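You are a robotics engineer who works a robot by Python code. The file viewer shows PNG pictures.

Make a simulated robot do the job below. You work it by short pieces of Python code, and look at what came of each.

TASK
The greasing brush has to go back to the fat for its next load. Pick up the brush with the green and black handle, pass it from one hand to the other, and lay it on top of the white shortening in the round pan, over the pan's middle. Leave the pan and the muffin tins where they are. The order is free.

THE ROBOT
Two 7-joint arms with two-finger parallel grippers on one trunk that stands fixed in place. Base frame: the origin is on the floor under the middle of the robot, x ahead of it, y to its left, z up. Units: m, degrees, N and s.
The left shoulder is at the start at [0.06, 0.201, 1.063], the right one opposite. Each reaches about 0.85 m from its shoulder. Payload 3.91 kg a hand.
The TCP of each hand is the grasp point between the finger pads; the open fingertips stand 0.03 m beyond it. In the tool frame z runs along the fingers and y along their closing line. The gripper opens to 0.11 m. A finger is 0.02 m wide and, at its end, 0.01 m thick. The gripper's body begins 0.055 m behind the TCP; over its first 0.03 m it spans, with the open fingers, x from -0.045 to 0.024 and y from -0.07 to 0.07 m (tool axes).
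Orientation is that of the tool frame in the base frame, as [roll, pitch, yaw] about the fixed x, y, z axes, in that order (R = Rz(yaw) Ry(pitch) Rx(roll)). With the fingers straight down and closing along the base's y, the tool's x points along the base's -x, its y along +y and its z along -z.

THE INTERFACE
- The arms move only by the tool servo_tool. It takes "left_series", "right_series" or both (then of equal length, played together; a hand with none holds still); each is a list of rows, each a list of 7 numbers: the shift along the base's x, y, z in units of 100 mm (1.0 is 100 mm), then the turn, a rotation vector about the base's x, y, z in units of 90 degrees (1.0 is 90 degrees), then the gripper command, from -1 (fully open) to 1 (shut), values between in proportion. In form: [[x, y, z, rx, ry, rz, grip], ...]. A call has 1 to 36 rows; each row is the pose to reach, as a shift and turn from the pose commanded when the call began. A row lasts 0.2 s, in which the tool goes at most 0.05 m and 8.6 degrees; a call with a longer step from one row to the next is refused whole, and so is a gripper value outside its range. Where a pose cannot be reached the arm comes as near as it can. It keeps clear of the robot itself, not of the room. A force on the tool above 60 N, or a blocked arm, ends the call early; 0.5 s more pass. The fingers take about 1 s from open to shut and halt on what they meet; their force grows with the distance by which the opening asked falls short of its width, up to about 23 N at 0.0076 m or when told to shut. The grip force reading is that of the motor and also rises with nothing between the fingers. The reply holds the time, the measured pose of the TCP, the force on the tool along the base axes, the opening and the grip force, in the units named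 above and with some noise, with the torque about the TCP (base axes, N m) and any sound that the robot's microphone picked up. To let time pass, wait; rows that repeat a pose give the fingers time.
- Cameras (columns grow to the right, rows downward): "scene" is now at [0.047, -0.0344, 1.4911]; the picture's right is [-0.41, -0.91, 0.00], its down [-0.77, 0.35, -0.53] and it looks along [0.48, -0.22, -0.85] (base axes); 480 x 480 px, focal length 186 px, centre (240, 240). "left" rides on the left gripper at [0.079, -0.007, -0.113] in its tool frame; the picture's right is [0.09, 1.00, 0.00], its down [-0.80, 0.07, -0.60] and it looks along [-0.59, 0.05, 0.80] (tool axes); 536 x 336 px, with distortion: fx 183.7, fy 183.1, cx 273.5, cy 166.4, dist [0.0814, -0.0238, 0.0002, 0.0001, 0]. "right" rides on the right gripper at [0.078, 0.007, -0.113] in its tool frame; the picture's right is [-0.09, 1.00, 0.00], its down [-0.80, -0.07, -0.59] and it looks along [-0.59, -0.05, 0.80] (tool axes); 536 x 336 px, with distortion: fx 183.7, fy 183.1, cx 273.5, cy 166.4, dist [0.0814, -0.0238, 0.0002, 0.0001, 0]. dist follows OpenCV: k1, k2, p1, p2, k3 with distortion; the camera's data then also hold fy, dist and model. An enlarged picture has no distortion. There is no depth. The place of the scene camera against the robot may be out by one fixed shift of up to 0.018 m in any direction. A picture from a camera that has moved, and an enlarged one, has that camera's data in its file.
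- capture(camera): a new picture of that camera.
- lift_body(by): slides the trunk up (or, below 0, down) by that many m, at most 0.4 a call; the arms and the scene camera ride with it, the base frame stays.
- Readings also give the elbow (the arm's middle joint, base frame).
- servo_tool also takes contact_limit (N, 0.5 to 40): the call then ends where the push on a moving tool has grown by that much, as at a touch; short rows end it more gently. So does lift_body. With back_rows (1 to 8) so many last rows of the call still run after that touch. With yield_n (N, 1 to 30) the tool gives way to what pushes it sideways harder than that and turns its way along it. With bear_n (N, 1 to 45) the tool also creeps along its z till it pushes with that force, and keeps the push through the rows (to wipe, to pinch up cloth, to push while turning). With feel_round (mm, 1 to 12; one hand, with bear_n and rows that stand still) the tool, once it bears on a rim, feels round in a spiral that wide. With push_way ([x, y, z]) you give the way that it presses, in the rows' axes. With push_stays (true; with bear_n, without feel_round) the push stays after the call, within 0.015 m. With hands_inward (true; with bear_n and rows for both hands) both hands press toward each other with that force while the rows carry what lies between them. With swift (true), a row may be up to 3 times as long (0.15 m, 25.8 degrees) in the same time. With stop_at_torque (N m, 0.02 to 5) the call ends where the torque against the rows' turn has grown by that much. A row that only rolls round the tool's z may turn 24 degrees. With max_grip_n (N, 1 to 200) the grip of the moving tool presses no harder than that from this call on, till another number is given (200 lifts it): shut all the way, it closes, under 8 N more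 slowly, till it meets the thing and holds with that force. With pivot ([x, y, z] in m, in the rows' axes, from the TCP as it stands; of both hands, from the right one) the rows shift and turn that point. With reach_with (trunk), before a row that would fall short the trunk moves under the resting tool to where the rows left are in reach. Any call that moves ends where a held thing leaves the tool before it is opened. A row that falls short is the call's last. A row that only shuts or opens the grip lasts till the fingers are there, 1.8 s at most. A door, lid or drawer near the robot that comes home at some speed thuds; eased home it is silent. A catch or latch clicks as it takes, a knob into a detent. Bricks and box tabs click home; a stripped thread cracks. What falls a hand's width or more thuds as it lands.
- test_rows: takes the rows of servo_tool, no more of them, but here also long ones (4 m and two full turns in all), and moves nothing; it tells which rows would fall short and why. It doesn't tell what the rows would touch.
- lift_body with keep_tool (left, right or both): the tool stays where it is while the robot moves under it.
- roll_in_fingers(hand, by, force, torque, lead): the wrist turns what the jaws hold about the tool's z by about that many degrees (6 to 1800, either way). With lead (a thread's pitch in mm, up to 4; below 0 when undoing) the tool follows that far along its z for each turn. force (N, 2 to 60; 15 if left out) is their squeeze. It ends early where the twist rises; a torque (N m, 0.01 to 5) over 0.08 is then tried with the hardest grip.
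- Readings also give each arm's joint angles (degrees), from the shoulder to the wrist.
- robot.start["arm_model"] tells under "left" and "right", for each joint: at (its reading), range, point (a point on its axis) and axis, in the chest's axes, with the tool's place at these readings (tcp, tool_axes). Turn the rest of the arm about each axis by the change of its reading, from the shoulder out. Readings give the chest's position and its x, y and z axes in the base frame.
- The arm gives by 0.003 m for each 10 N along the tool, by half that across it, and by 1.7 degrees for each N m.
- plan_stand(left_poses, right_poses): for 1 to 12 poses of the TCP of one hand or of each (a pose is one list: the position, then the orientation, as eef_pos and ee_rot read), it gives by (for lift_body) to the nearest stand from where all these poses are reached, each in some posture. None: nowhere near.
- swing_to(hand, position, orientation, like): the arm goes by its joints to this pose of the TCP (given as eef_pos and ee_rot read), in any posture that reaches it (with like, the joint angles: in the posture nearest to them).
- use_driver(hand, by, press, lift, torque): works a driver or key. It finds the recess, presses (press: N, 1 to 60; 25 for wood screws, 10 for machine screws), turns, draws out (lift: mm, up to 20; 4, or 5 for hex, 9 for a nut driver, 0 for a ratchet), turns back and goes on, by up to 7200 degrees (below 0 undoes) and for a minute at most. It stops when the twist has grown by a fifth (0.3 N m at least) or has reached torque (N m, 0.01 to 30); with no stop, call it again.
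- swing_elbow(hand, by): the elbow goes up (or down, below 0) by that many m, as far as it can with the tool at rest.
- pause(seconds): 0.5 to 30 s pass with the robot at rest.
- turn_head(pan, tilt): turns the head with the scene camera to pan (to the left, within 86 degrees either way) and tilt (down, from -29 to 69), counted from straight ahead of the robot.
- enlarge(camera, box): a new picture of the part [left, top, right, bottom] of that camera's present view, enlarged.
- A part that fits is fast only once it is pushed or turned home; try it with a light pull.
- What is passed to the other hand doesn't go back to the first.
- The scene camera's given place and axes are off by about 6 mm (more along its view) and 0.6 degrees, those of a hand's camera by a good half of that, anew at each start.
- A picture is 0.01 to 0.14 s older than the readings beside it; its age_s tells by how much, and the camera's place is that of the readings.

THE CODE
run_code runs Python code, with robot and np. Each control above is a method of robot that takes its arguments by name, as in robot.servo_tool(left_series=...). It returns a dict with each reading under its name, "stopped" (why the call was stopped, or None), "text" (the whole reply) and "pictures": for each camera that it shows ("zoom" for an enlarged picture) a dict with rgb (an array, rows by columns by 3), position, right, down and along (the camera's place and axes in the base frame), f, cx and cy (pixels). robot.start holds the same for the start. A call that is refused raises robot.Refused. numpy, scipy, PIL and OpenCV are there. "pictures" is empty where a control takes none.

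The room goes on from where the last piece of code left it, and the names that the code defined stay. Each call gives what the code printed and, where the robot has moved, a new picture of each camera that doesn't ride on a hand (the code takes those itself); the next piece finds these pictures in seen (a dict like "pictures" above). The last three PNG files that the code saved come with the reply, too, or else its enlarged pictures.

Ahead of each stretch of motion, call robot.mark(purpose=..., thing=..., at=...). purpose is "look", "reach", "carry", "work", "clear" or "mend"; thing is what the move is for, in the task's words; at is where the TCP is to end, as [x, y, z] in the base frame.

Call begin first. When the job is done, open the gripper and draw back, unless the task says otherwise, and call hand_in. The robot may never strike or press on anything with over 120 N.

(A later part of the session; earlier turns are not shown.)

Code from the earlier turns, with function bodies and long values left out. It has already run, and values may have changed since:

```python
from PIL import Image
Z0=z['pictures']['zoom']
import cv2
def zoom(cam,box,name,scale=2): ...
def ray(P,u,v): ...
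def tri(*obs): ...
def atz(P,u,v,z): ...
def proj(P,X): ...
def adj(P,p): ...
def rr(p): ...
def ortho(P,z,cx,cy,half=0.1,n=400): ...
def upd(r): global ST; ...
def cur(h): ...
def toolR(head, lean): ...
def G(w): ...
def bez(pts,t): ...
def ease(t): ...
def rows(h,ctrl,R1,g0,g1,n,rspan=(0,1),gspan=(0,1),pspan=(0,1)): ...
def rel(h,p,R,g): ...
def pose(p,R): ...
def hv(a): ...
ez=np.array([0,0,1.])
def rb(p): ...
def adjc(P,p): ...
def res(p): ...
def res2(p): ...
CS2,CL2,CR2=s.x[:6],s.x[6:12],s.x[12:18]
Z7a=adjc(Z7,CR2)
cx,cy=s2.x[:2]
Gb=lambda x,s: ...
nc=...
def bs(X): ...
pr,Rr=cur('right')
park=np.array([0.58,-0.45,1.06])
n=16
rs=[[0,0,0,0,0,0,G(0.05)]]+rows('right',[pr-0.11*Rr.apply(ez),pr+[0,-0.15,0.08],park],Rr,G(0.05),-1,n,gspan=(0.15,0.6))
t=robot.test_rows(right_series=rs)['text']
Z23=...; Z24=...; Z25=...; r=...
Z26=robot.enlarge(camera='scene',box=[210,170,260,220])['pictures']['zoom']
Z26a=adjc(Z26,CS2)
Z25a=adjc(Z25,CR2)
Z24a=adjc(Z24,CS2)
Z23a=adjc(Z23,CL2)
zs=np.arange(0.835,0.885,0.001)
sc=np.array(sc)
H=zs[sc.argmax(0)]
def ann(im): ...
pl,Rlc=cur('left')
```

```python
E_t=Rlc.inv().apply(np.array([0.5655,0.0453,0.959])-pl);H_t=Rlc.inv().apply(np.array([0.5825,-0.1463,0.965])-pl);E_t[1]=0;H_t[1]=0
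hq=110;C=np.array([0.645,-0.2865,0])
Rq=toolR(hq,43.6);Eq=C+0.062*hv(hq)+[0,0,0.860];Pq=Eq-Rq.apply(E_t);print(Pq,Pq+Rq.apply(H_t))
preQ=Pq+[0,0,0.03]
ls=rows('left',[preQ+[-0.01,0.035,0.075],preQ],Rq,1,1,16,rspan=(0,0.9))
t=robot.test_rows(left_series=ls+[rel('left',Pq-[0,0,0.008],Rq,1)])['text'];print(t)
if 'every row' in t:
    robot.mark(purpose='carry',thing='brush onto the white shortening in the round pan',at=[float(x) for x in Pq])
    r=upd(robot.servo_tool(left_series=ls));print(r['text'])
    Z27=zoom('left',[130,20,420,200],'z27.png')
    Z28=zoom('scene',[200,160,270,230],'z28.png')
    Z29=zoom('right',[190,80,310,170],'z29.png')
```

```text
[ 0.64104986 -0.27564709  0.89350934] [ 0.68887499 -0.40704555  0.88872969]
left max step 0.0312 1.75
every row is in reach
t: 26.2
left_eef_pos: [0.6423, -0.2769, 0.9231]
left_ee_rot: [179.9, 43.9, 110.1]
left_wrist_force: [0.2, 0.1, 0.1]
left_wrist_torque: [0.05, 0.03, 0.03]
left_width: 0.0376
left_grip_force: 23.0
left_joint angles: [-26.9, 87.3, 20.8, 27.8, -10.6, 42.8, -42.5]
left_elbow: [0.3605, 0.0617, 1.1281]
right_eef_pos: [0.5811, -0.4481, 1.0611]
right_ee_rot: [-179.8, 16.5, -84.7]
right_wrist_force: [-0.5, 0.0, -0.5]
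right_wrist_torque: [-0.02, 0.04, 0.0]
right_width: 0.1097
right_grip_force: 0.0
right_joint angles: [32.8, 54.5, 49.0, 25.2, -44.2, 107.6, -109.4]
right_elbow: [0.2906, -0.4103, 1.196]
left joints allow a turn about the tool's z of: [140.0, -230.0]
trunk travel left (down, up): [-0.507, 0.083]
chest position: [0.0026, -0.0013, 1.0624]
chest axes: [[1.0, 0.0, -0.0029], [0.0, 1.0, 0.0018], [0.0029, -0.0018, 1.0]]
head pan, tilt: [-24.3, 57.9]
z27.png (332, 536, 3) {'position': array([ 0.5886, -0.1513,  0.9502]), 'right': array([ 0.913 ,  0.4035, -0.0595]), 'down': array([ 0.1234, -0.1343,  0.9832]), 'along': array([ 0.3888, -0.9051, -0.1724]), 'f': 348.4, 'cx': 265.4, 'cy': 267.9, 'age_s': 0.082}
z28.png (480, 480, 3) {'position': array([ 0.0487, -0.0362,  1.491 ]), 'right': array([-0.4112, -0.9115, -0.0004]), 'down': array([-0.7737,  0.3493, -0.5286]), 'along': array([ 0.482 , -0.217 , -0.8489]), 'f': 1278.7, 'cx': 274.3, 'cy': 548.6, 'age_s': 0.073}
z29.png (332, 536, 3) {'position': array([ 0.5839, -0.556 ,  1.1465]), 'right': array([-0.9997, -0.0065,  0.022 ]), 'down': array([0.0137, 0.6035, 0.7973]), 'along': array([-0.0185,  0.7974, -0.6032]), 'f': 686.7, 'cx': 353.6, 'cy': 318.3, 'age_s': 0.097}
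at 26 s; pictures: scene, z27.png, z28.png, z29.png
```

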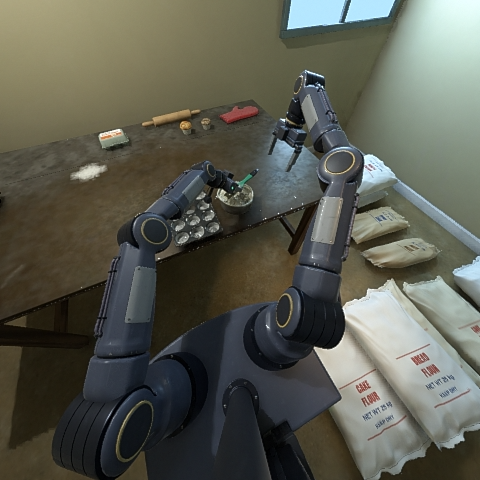

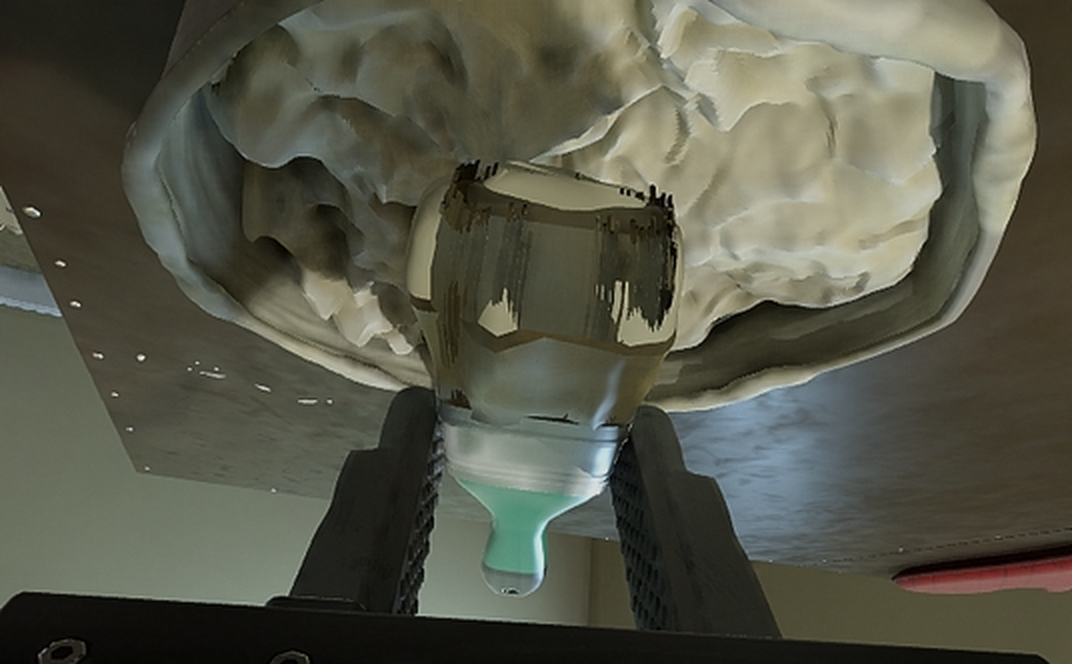

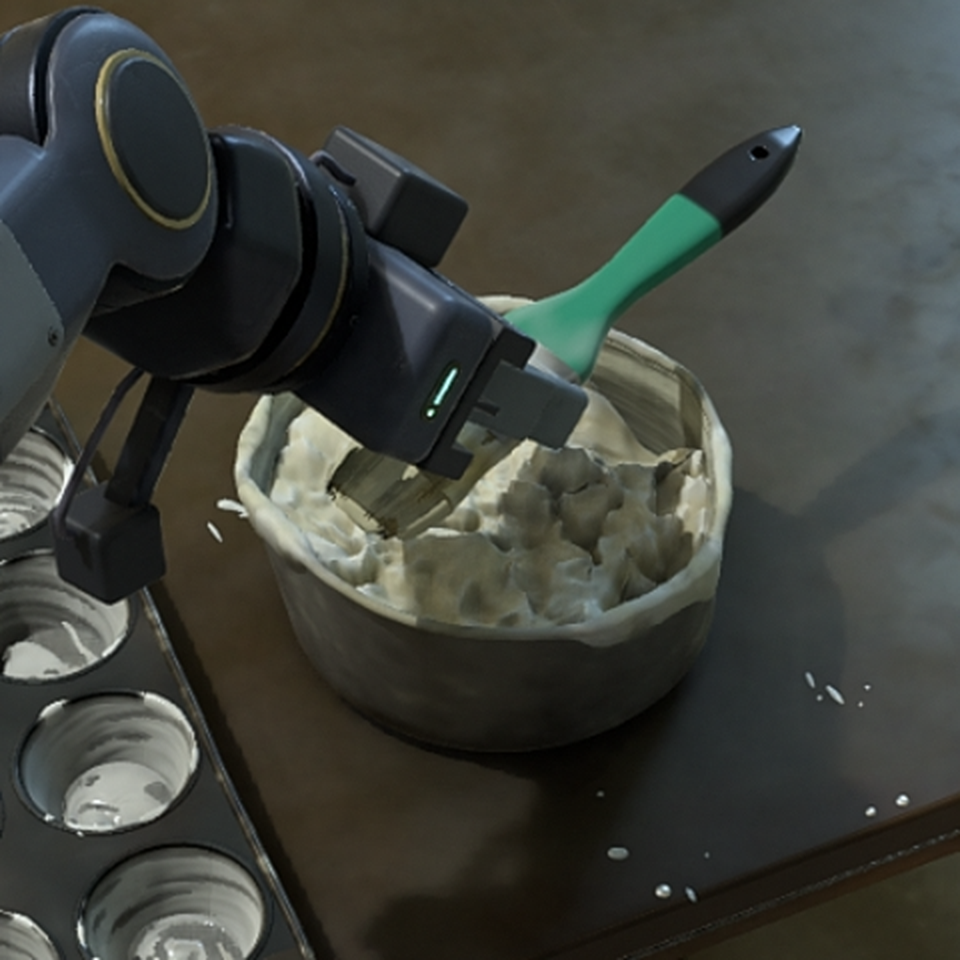

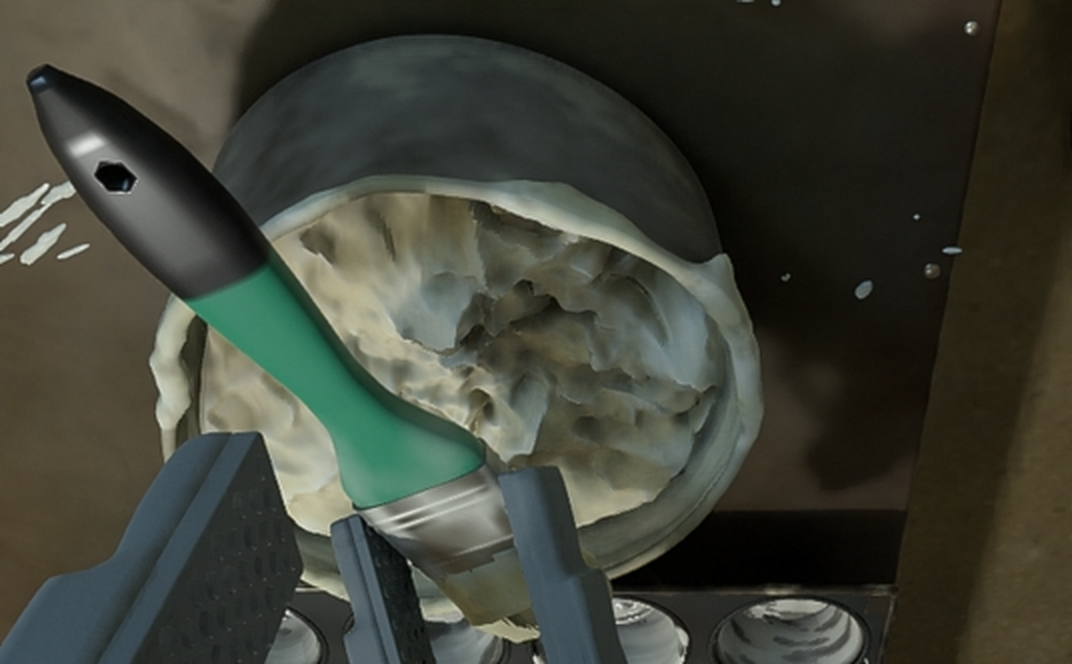

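```python
Z27a=adjc(Z27,CL2);Z28a=adjc(Z28,CS2);Z29a=adjc(Z29,CR2)
L2=robot.capture(camera='left')['pictures']['left'];L2a=adjc(L2,CL2)
def pc(X): d=X-C;return np.array([d@hv(hq),d@hv(hq+90),d[2]]).round(4)
pts=[]
for nm,o in dict(cn=[(Z27a,227.5,100),(Z28a,196,268.5)],cf=[(Z27a,336,112.5),(Z28a,166.5,243.5)],hole=[(Z27a,255.5,295.5),(Z28a,380,76),(Z29a,57.5,88.5)],c1=[(Z27a,16,106),(Z28a,309,426.5),(Z29a,432,145)]).items():
    X,e=tri(*o);print(nm,X,e,pc(X));pts.append(X)
def ann2(im):
    im=ann(im)
    for X in pts[:2]: cv2.circle(im,(int(200-(X[1]-cy)*2000),int(200-(X[0]-cx)*2000)),3,(0,255,0),-1)
    return im
Image.fromarray(np.vstack([np.hstack([ann2(ortho(P,z,cx,cy)) for P in (Z28a,L2a,Z29a)]) for z in (0.872,0.853)])).save('o.png')
Image.fromarray(L2['rgb']).resize((1072,672),Image.LANCZOS).save('l2.png')
```

```text
cn [ 0.6122 -0.237   0.8882] [0.001, 0.001] [0.0577 0.0139 0.8882]
cf [ 0.6416 -0.2286  0.8873] [0.001, 0.001] [ 0.0556 -0.0166  0.8873]
hole [ 0.6916 -0.407   0.9233] [0.0014, 0.002, 0.0014] [-0.1292 -0.0026  0.9233]
c1 [ 0.5306 -0.2979  0.8381] [0.0336, 0.0349, 0.0101] [0.0284 0.1114 0.8381]
at 26 s; pictures: o.png, l2.png
```

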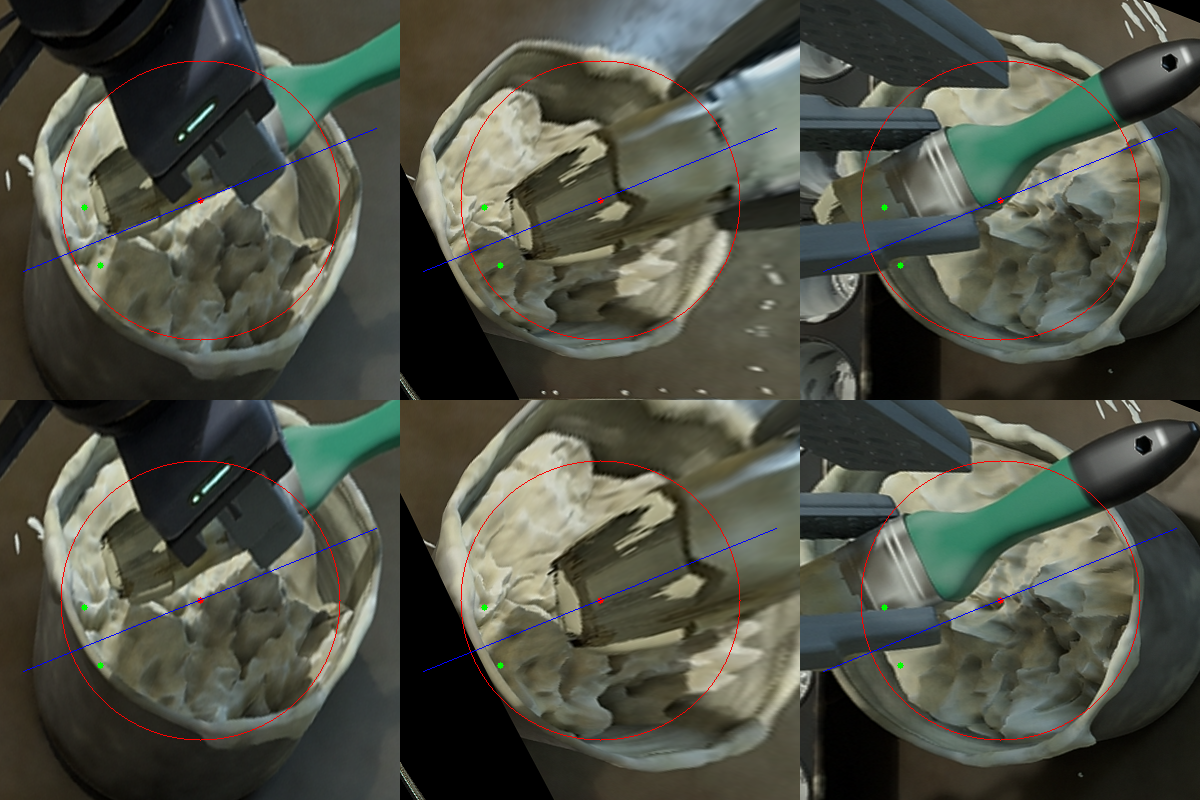

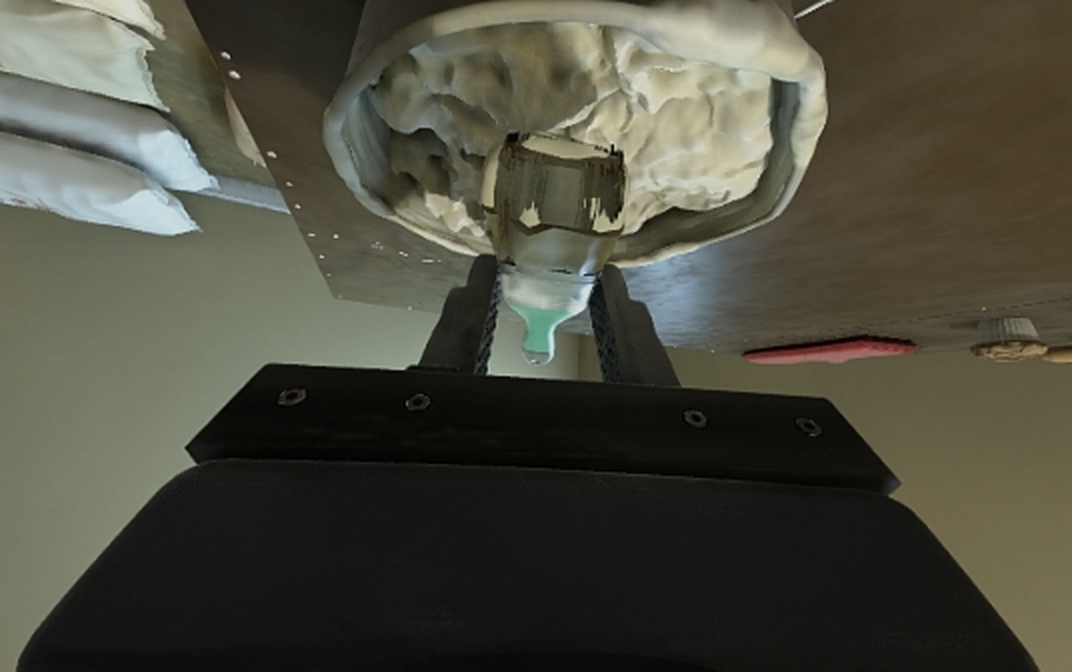

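```python
pl,Rlc=cur('left')
sh=0.004*hv(hq)+0.001*hv(hq+90)
dz=[0.003,0.008,0.013,0.017,0.020,0.023,0.025,0.027,0.029,0.031,0.033,0.035,0.037,0.039]
ls=[[float(x) for x in [*((sh*min(1,d/0.02)-[0,0,d])*10),0,0,0,1]] for d in dz]
print(robot.test_rows(left_series=ls)['text'])
robot.mark(purpose='carry',thing='brush onto the white shortening in the round pan',at=[float(x) for x in pl+sh-[0,0,0.029]])
r=upd(robot.servo_tool(left_series=ls,contact_limit=2.0));print(r['stopped']);print(r['text'])
Z30=zoom('left',[130,20,420,200],'z30.png')
Z31=zoom('scene',[200,160,270,230],'z31.png')
Z32=zoom('right',[190,80,310,170],'z32.png')
```

```text
every row is in reach
stopped in row 14 (left hand): the force on the tool changed by as much as was asked; the commanded pose now lies on the row's line, as far along as the tool got
t: 29.8
left_eef_pos: [0.6382, -0.2727, 0.8861]
left_ee_rot: [-180.0, 43.9, 110.2]
left_wrist_force: [0.8, -1.1, 1.1]
left_wrist_torque: [-0.08, -0.02, -0.01]
left_width: 0.0376
left_grip_force: 23.2
left_joint angles: [-25.0, 89.4, 21.2, 30.4, -10.4, 38.5, -44.5]
left_elbow: [0.3655, 0.0695, 1.1139]
right_eef_pos: [0.581, -0.4482, 1.061]
right_ee_rot: [-179.8, 16.5, -84.7]
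right_wrist_force: [0.2, 0.0, 0.1]
right_wrist_torque: [0.0, 0.02, -0.02]
right_width: 0.1097
right_grip_force: 0.0
right_joint angles: [32.8, 54.5, 49.0, 25.2, -44.2, 107.6, -109.4]
right_elbow: [0.2906, -0.4103, 1.196]
left joints allow a turn about the tool's z of: [140.0, -230.0]
trunk travel left (down, up): [-0.507, 0.083]
chest position: [0.0027, -0.0014, 1.0623]
chest axes: [[1.0, -0.0001, -0.0029], [0.0001, 1.0, 0.0018], [0.0029, -0.0018, 1.0]]
head pan, tilt: [-24.3, 57.9]
stopped in row 14 (left hand): the force on the tool changed by as much as was asked; the commanded pose now lies on the row's line, as far along as the tool got
z30.png (332, 536, 3) {'position': array([ 0.5865, -0.1474,  0.9136]), 'right': array([ 0.9126,  0.4042, -0.0617]), 'down': array([ 0.1244, -0.1306,  0.9836]), 'along': array([ 0.3895, -0.9053, -0.1694]), 'f': 348.4, 'cx': 265.4, 'cy': 267.9, 'age_s': 0.07}
z31.png (480, 480, 3) {'position': array([ 0.0487, -0.0363,  1.491 ]), 'right': array([-0.4113, -0.9115, -0.0005]), 'down': array([-0.7737,  0.3494, -0.5286]), 'along': array([ 0.4819, -0.217 , -0.8489]), 'f': 1278.7, 'cx': 274.3, 'cy': 548.6, 'age_s': 0.094}
z32.png (332, 536, 3) {'position': array([ 0.5839, -0.5561,  1.1464]), 'right': array([-0.9997, -0.0063,  0.0221]), 'down': array([0.0139, 0.6034, 0.7973]), 'along': array([-0.0184,  0.7974, -0.6031]), 'f': 686.7, 'cx': 353.6, 'cy': 318.3, 'age_s': 0.085}
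at 30 s; pictures: scene, z30.png, z31.png, z32.png
```

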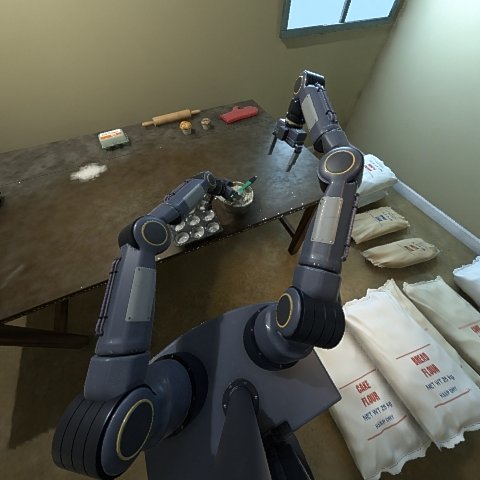

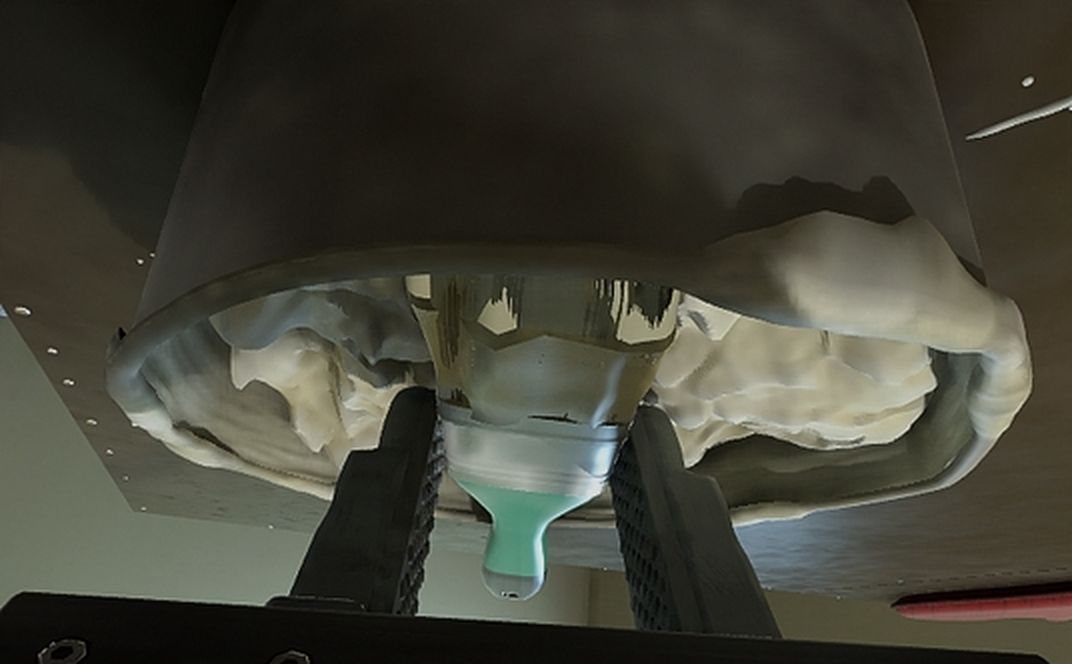

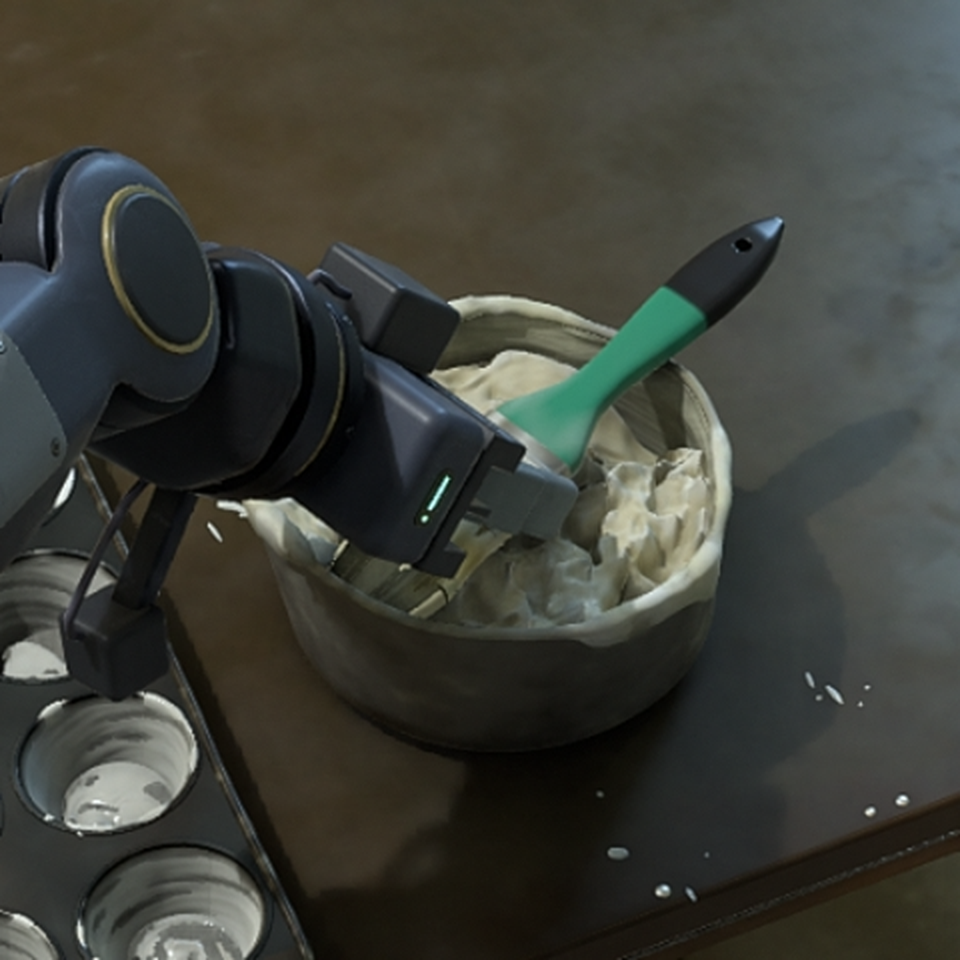

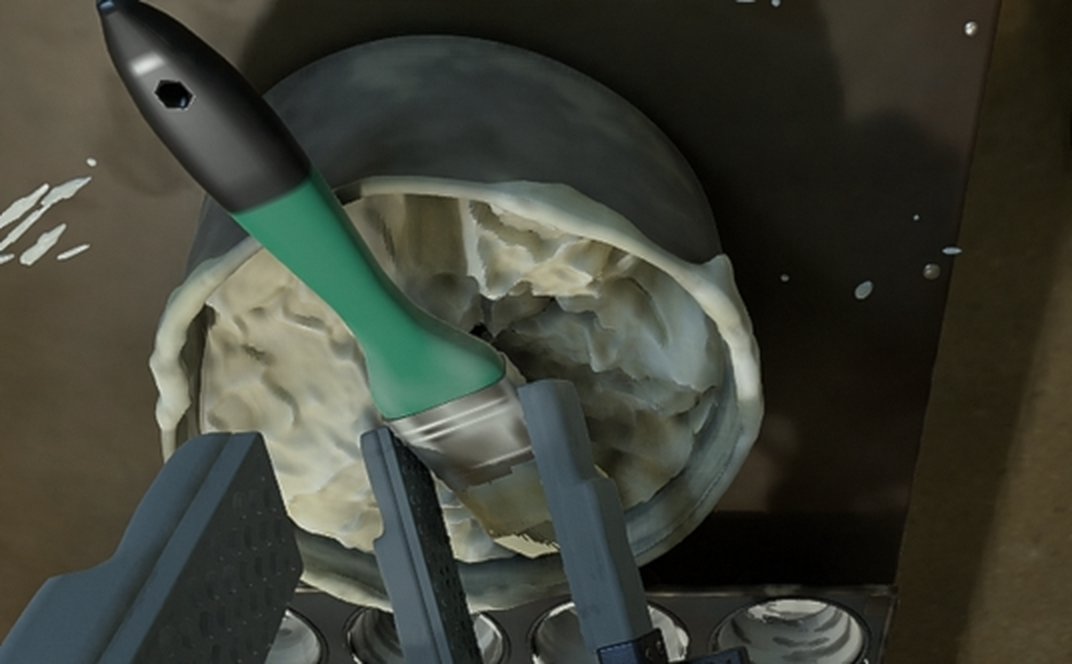

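```python
pl,Rlc=cur('left')
home=np.array([0.56,-0.06,1.04])
ls=[[0,0,0,0,0,0,G(0.052)]]+rows('left',[pl-0.05*Rlc.apply(ez)+[0,0,0.07],home],Rlc,G(0.052),-1,14,gspan=(0.25,0.8))
t=robot.test_rows(left_series=ls)['text'];print(t)
if 'every row' in t:
    robot.mark(purpose='clear',thing='brush on the white shortening',at=[float(x) for x in home])
    r=upd(robot.servo_tool(left_series=ls));print(r['stopped']);print(r['text'])
    Z33=zoom('left',[200,100,360,200],'z33.png')
    Z34=zoom('scene',[200,160,270,230],'z34.png')
    Z35=zoom('right',[185,70,315,170],'z35.png')
```

```text
left max step 0.0314 0.0
every row is in reach
None
t: 34.3
left_eef_pos: [0.5617, -0.0609, 1.041]
left_ee_rot: [179.9, 43.7, 110.3]
left_wrist_force: [0.0, 0.0, -0.4]
left_wrist_torque: [0.01, -0.02, 0.0]
left_width: 0.1088
left_grip_force: 0.0
left_joint angles: [-2.6, 44.0, 27.4, 83.8, -6.5, 34.3, -48.1]
left_elbow: [0.2937, 0.272, 1.2941]
right_eef_pos: [0.5809, -0.448, 1.0611]
right_ee_rot: [-179.8, 16.5, -84.7]
right_wrist_force: [-0.5, -0.1, -0.6]
right_wrist_torque: [-0.01, -0.02, 0.01]
right_width: 0.1097
right_grip_force: 0.1
right_joint angles: [32.7, 54.6, 49.0, 24.9, -44.2, 107.7, -109.6]
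right_elbow: [0.2919, -0.4079, 1.1952]
left joints allow a turn about the tool's z of: [160.0, -260.0]
trunk travel left (down, up): [-0.507, 0.083]
chest position: [0.0026, -0.0005, 1.0632]
chest axes: [[1.0, 0.0, -0.0026], [0.0, 1.0, 0.001], [0.0026, -0.001, 1.0]]
head pan, tilt: [-24.3, 57.9]
z33.png (332, 536, 3) {'position': array([0.5096, 0.0652, 1.0684]), 'right': array([ 0.9117,  0.4066, -0.0585]), 'down': array([ 0.1232, -0.1347,  0.9831]), 'along': array([ 0.3919, -0.9036, -0.173 ]), 'f': 612.3, 'cx': 247.2, 'cy': 219.6, 'age_s': 0.084}
z34.png (480, 480, 3) {'position': array([ 0.0483, -0.035 ,  1.4911]), 'right': array([-0.4112, -0.9116,  0.0002]), 'down': array([-0.7736,  0.3488, -0.529 ]), 'along': array([ 0.4822, -0.2177, -0.8486]), 'f': 1278.7, 'cx': 274.3, 'cy': 548.6, 'age_s': 0.075}
z35.png (332, 536, 3) {'position': array([ 0.5838, -0.5559,  1.1464]), 'right': array([-0.9997, -0.0064,  0.022 ]), 'down': array([0.0137, 0.6035, 0.7972]), 'along': array([-0.0184,  0.7973, -0.6033]), 'f': 619.8, 'cx': 344.9, 'cy': 319.6, 'age_s': 0.099}
at 34 s; pictures: scene, z33.png, z34.png, z35.png
```

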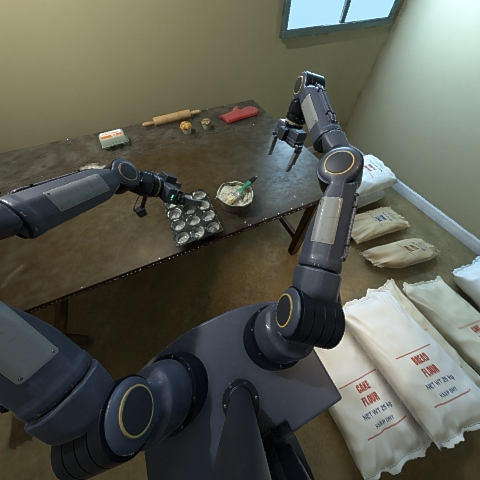

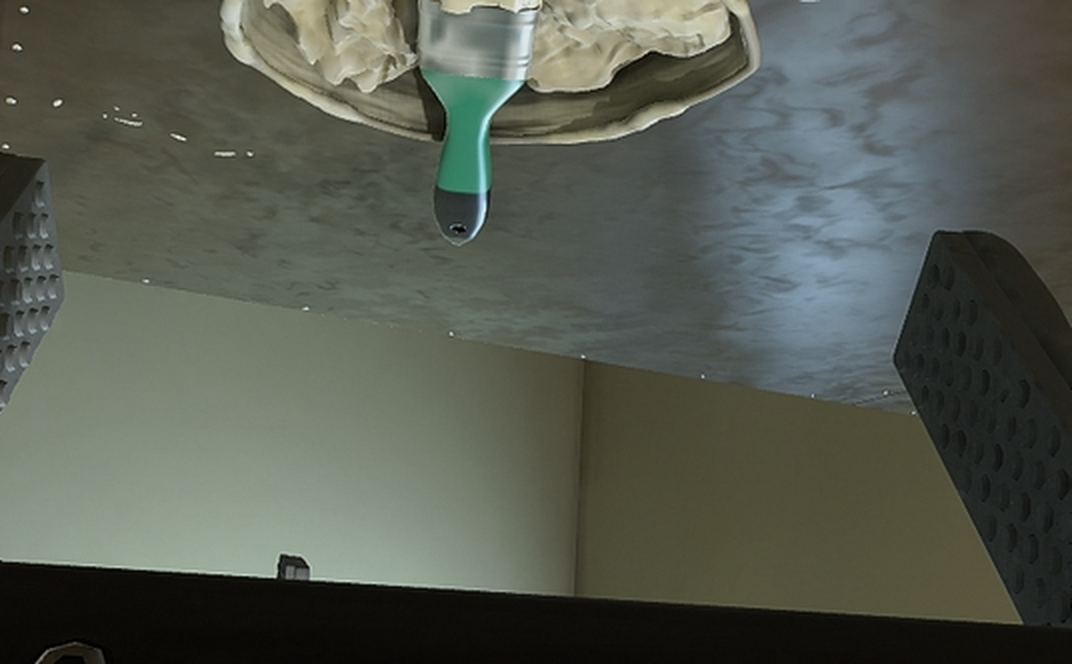

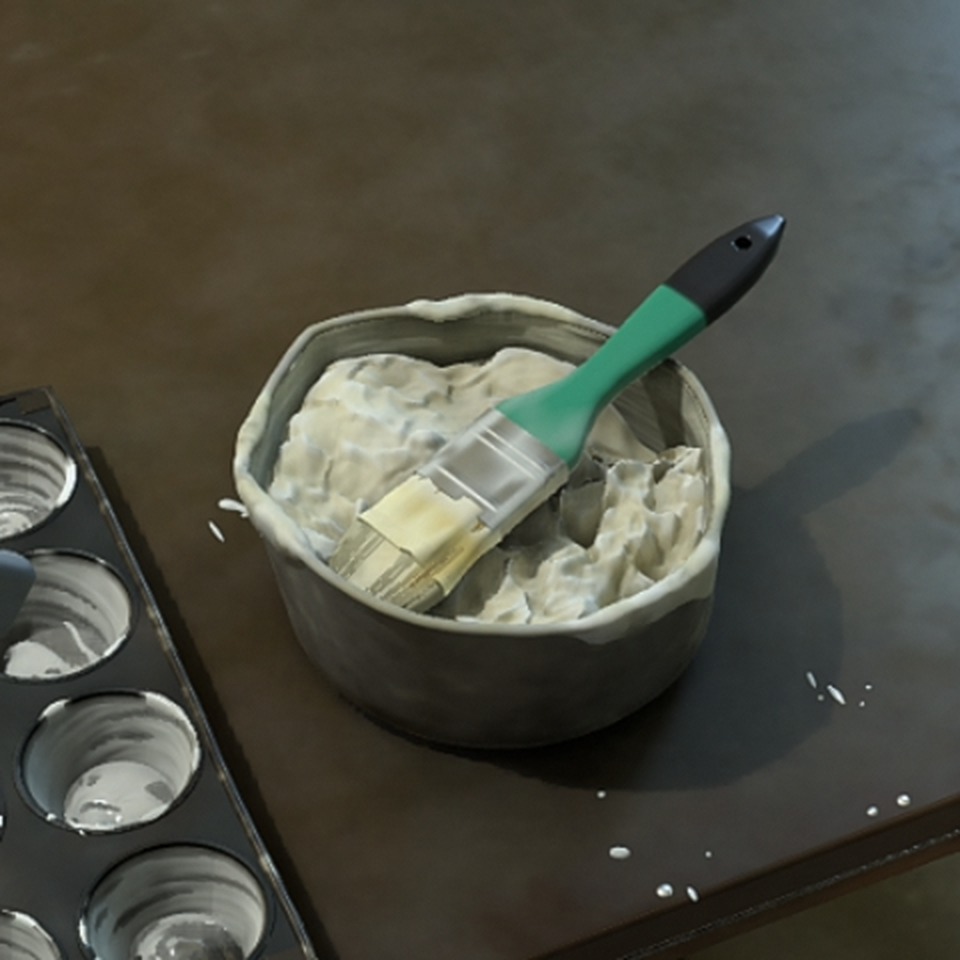

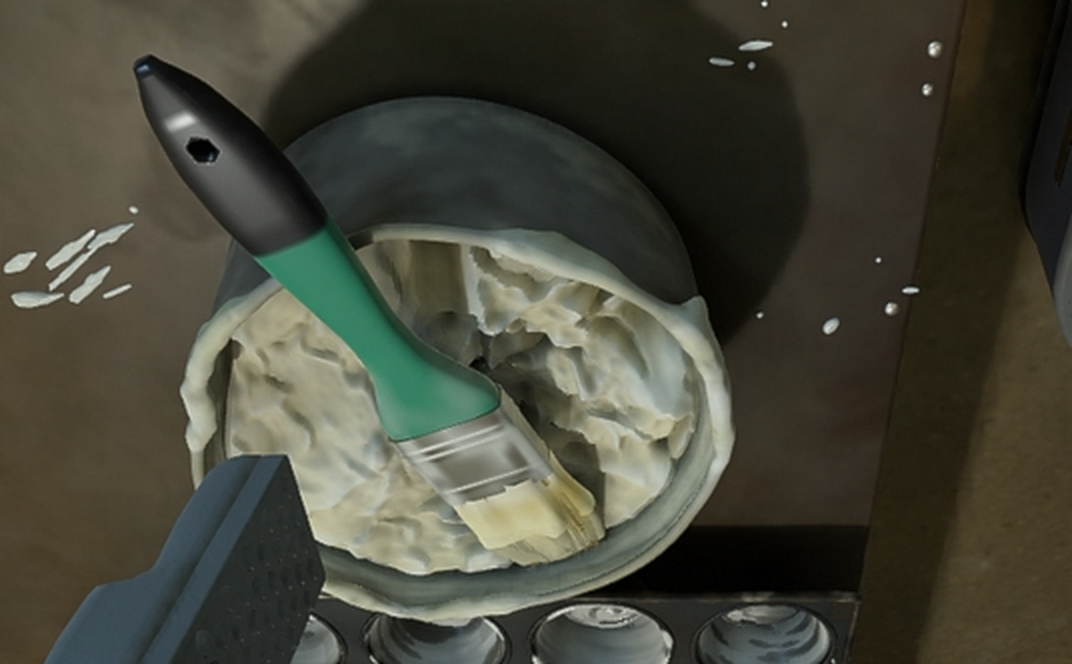

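```python
Z34a=adjc(Z34,CS2);Z35a=adjc(Z35,CR2);Z33a=adjc(Z33,CL2)
for nm,o in dict(hole=[(Z34a,371.5,121.5),(Z35a,101,75),(Z33a,229,114.5)],fer=[(Z34a,267,217),(Z35a,224,214.5),(Z33a,237,38.5)],end=[(Z34a,165,282),(Z35a,262,283)]).items():
    X,e=tri(*o);print(nm,X,e,pc(X))
Z36=robot.enlarge(camera='scene',box=[150,160,270,260])['pictures']['zoom']
Image.fromarray(np.hstack([Z0['rgb'],Z36['rgb']])).save('cmp.png')
Z37=zoom('right',[225,115,285,160],'z37.png')
```

```text
hole [ 0.6903 -0.4021  0.8886] [0.0015, 0.0009, 0.0009] [-0.1241 -0.003   0.8886]
fer [ 0.652  -0.3023  0.8724] [0.0021, 0.0017, 0.0023] [-0.0172 -0.0012  0.8724]
end [ 0.6367 -0.2228  0.8597] [0.0004, 0.0004] [ 0.0627 -0.014   0.8597]
z37.png (332, 536, 3) {'position': array([ 0.5838, -0.5559,  1.1464]), 'right': array([-0.9997, -0.0064,  0.022 ]), 'down': array([0.0137, 0.6035, 0.7972]), 'along': array([-0.0184,  0.7973, -0.6033]), 'f': 1359.9, 'cx': 404.0, 'cy': 379.0, 'age_s': 0.099}
at 34 s; pictures: cmp.png, z37.png
```

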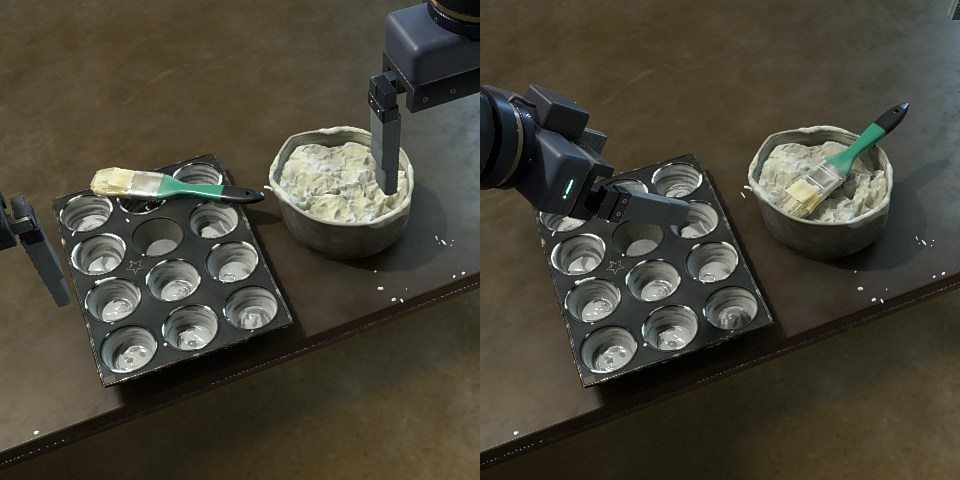

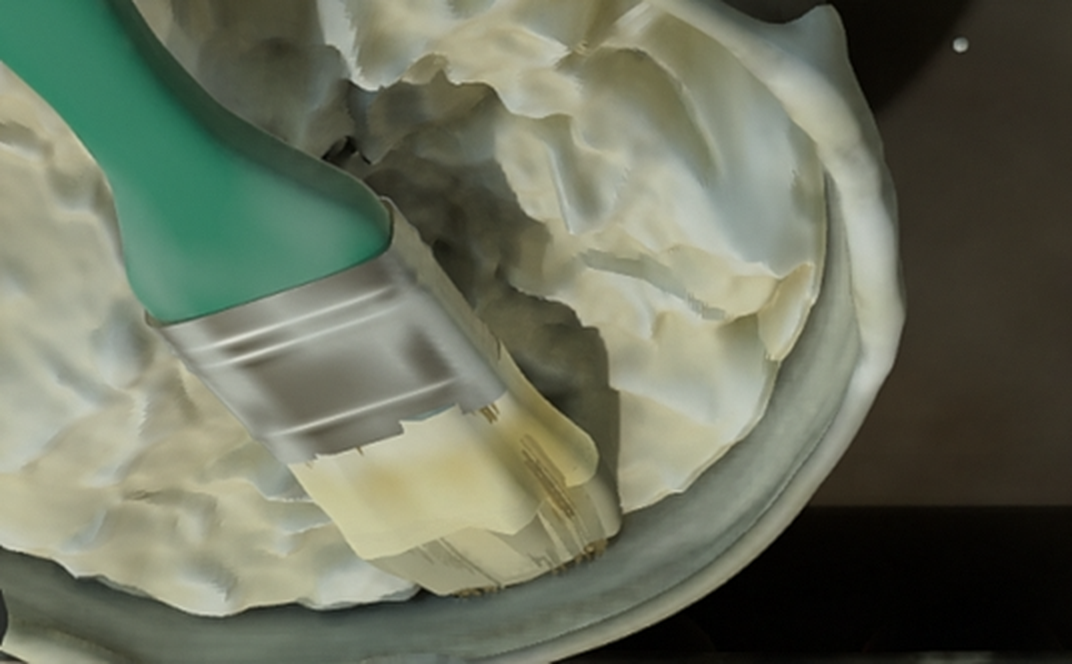

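Request:
hand_in()

```text
Handed in.
```

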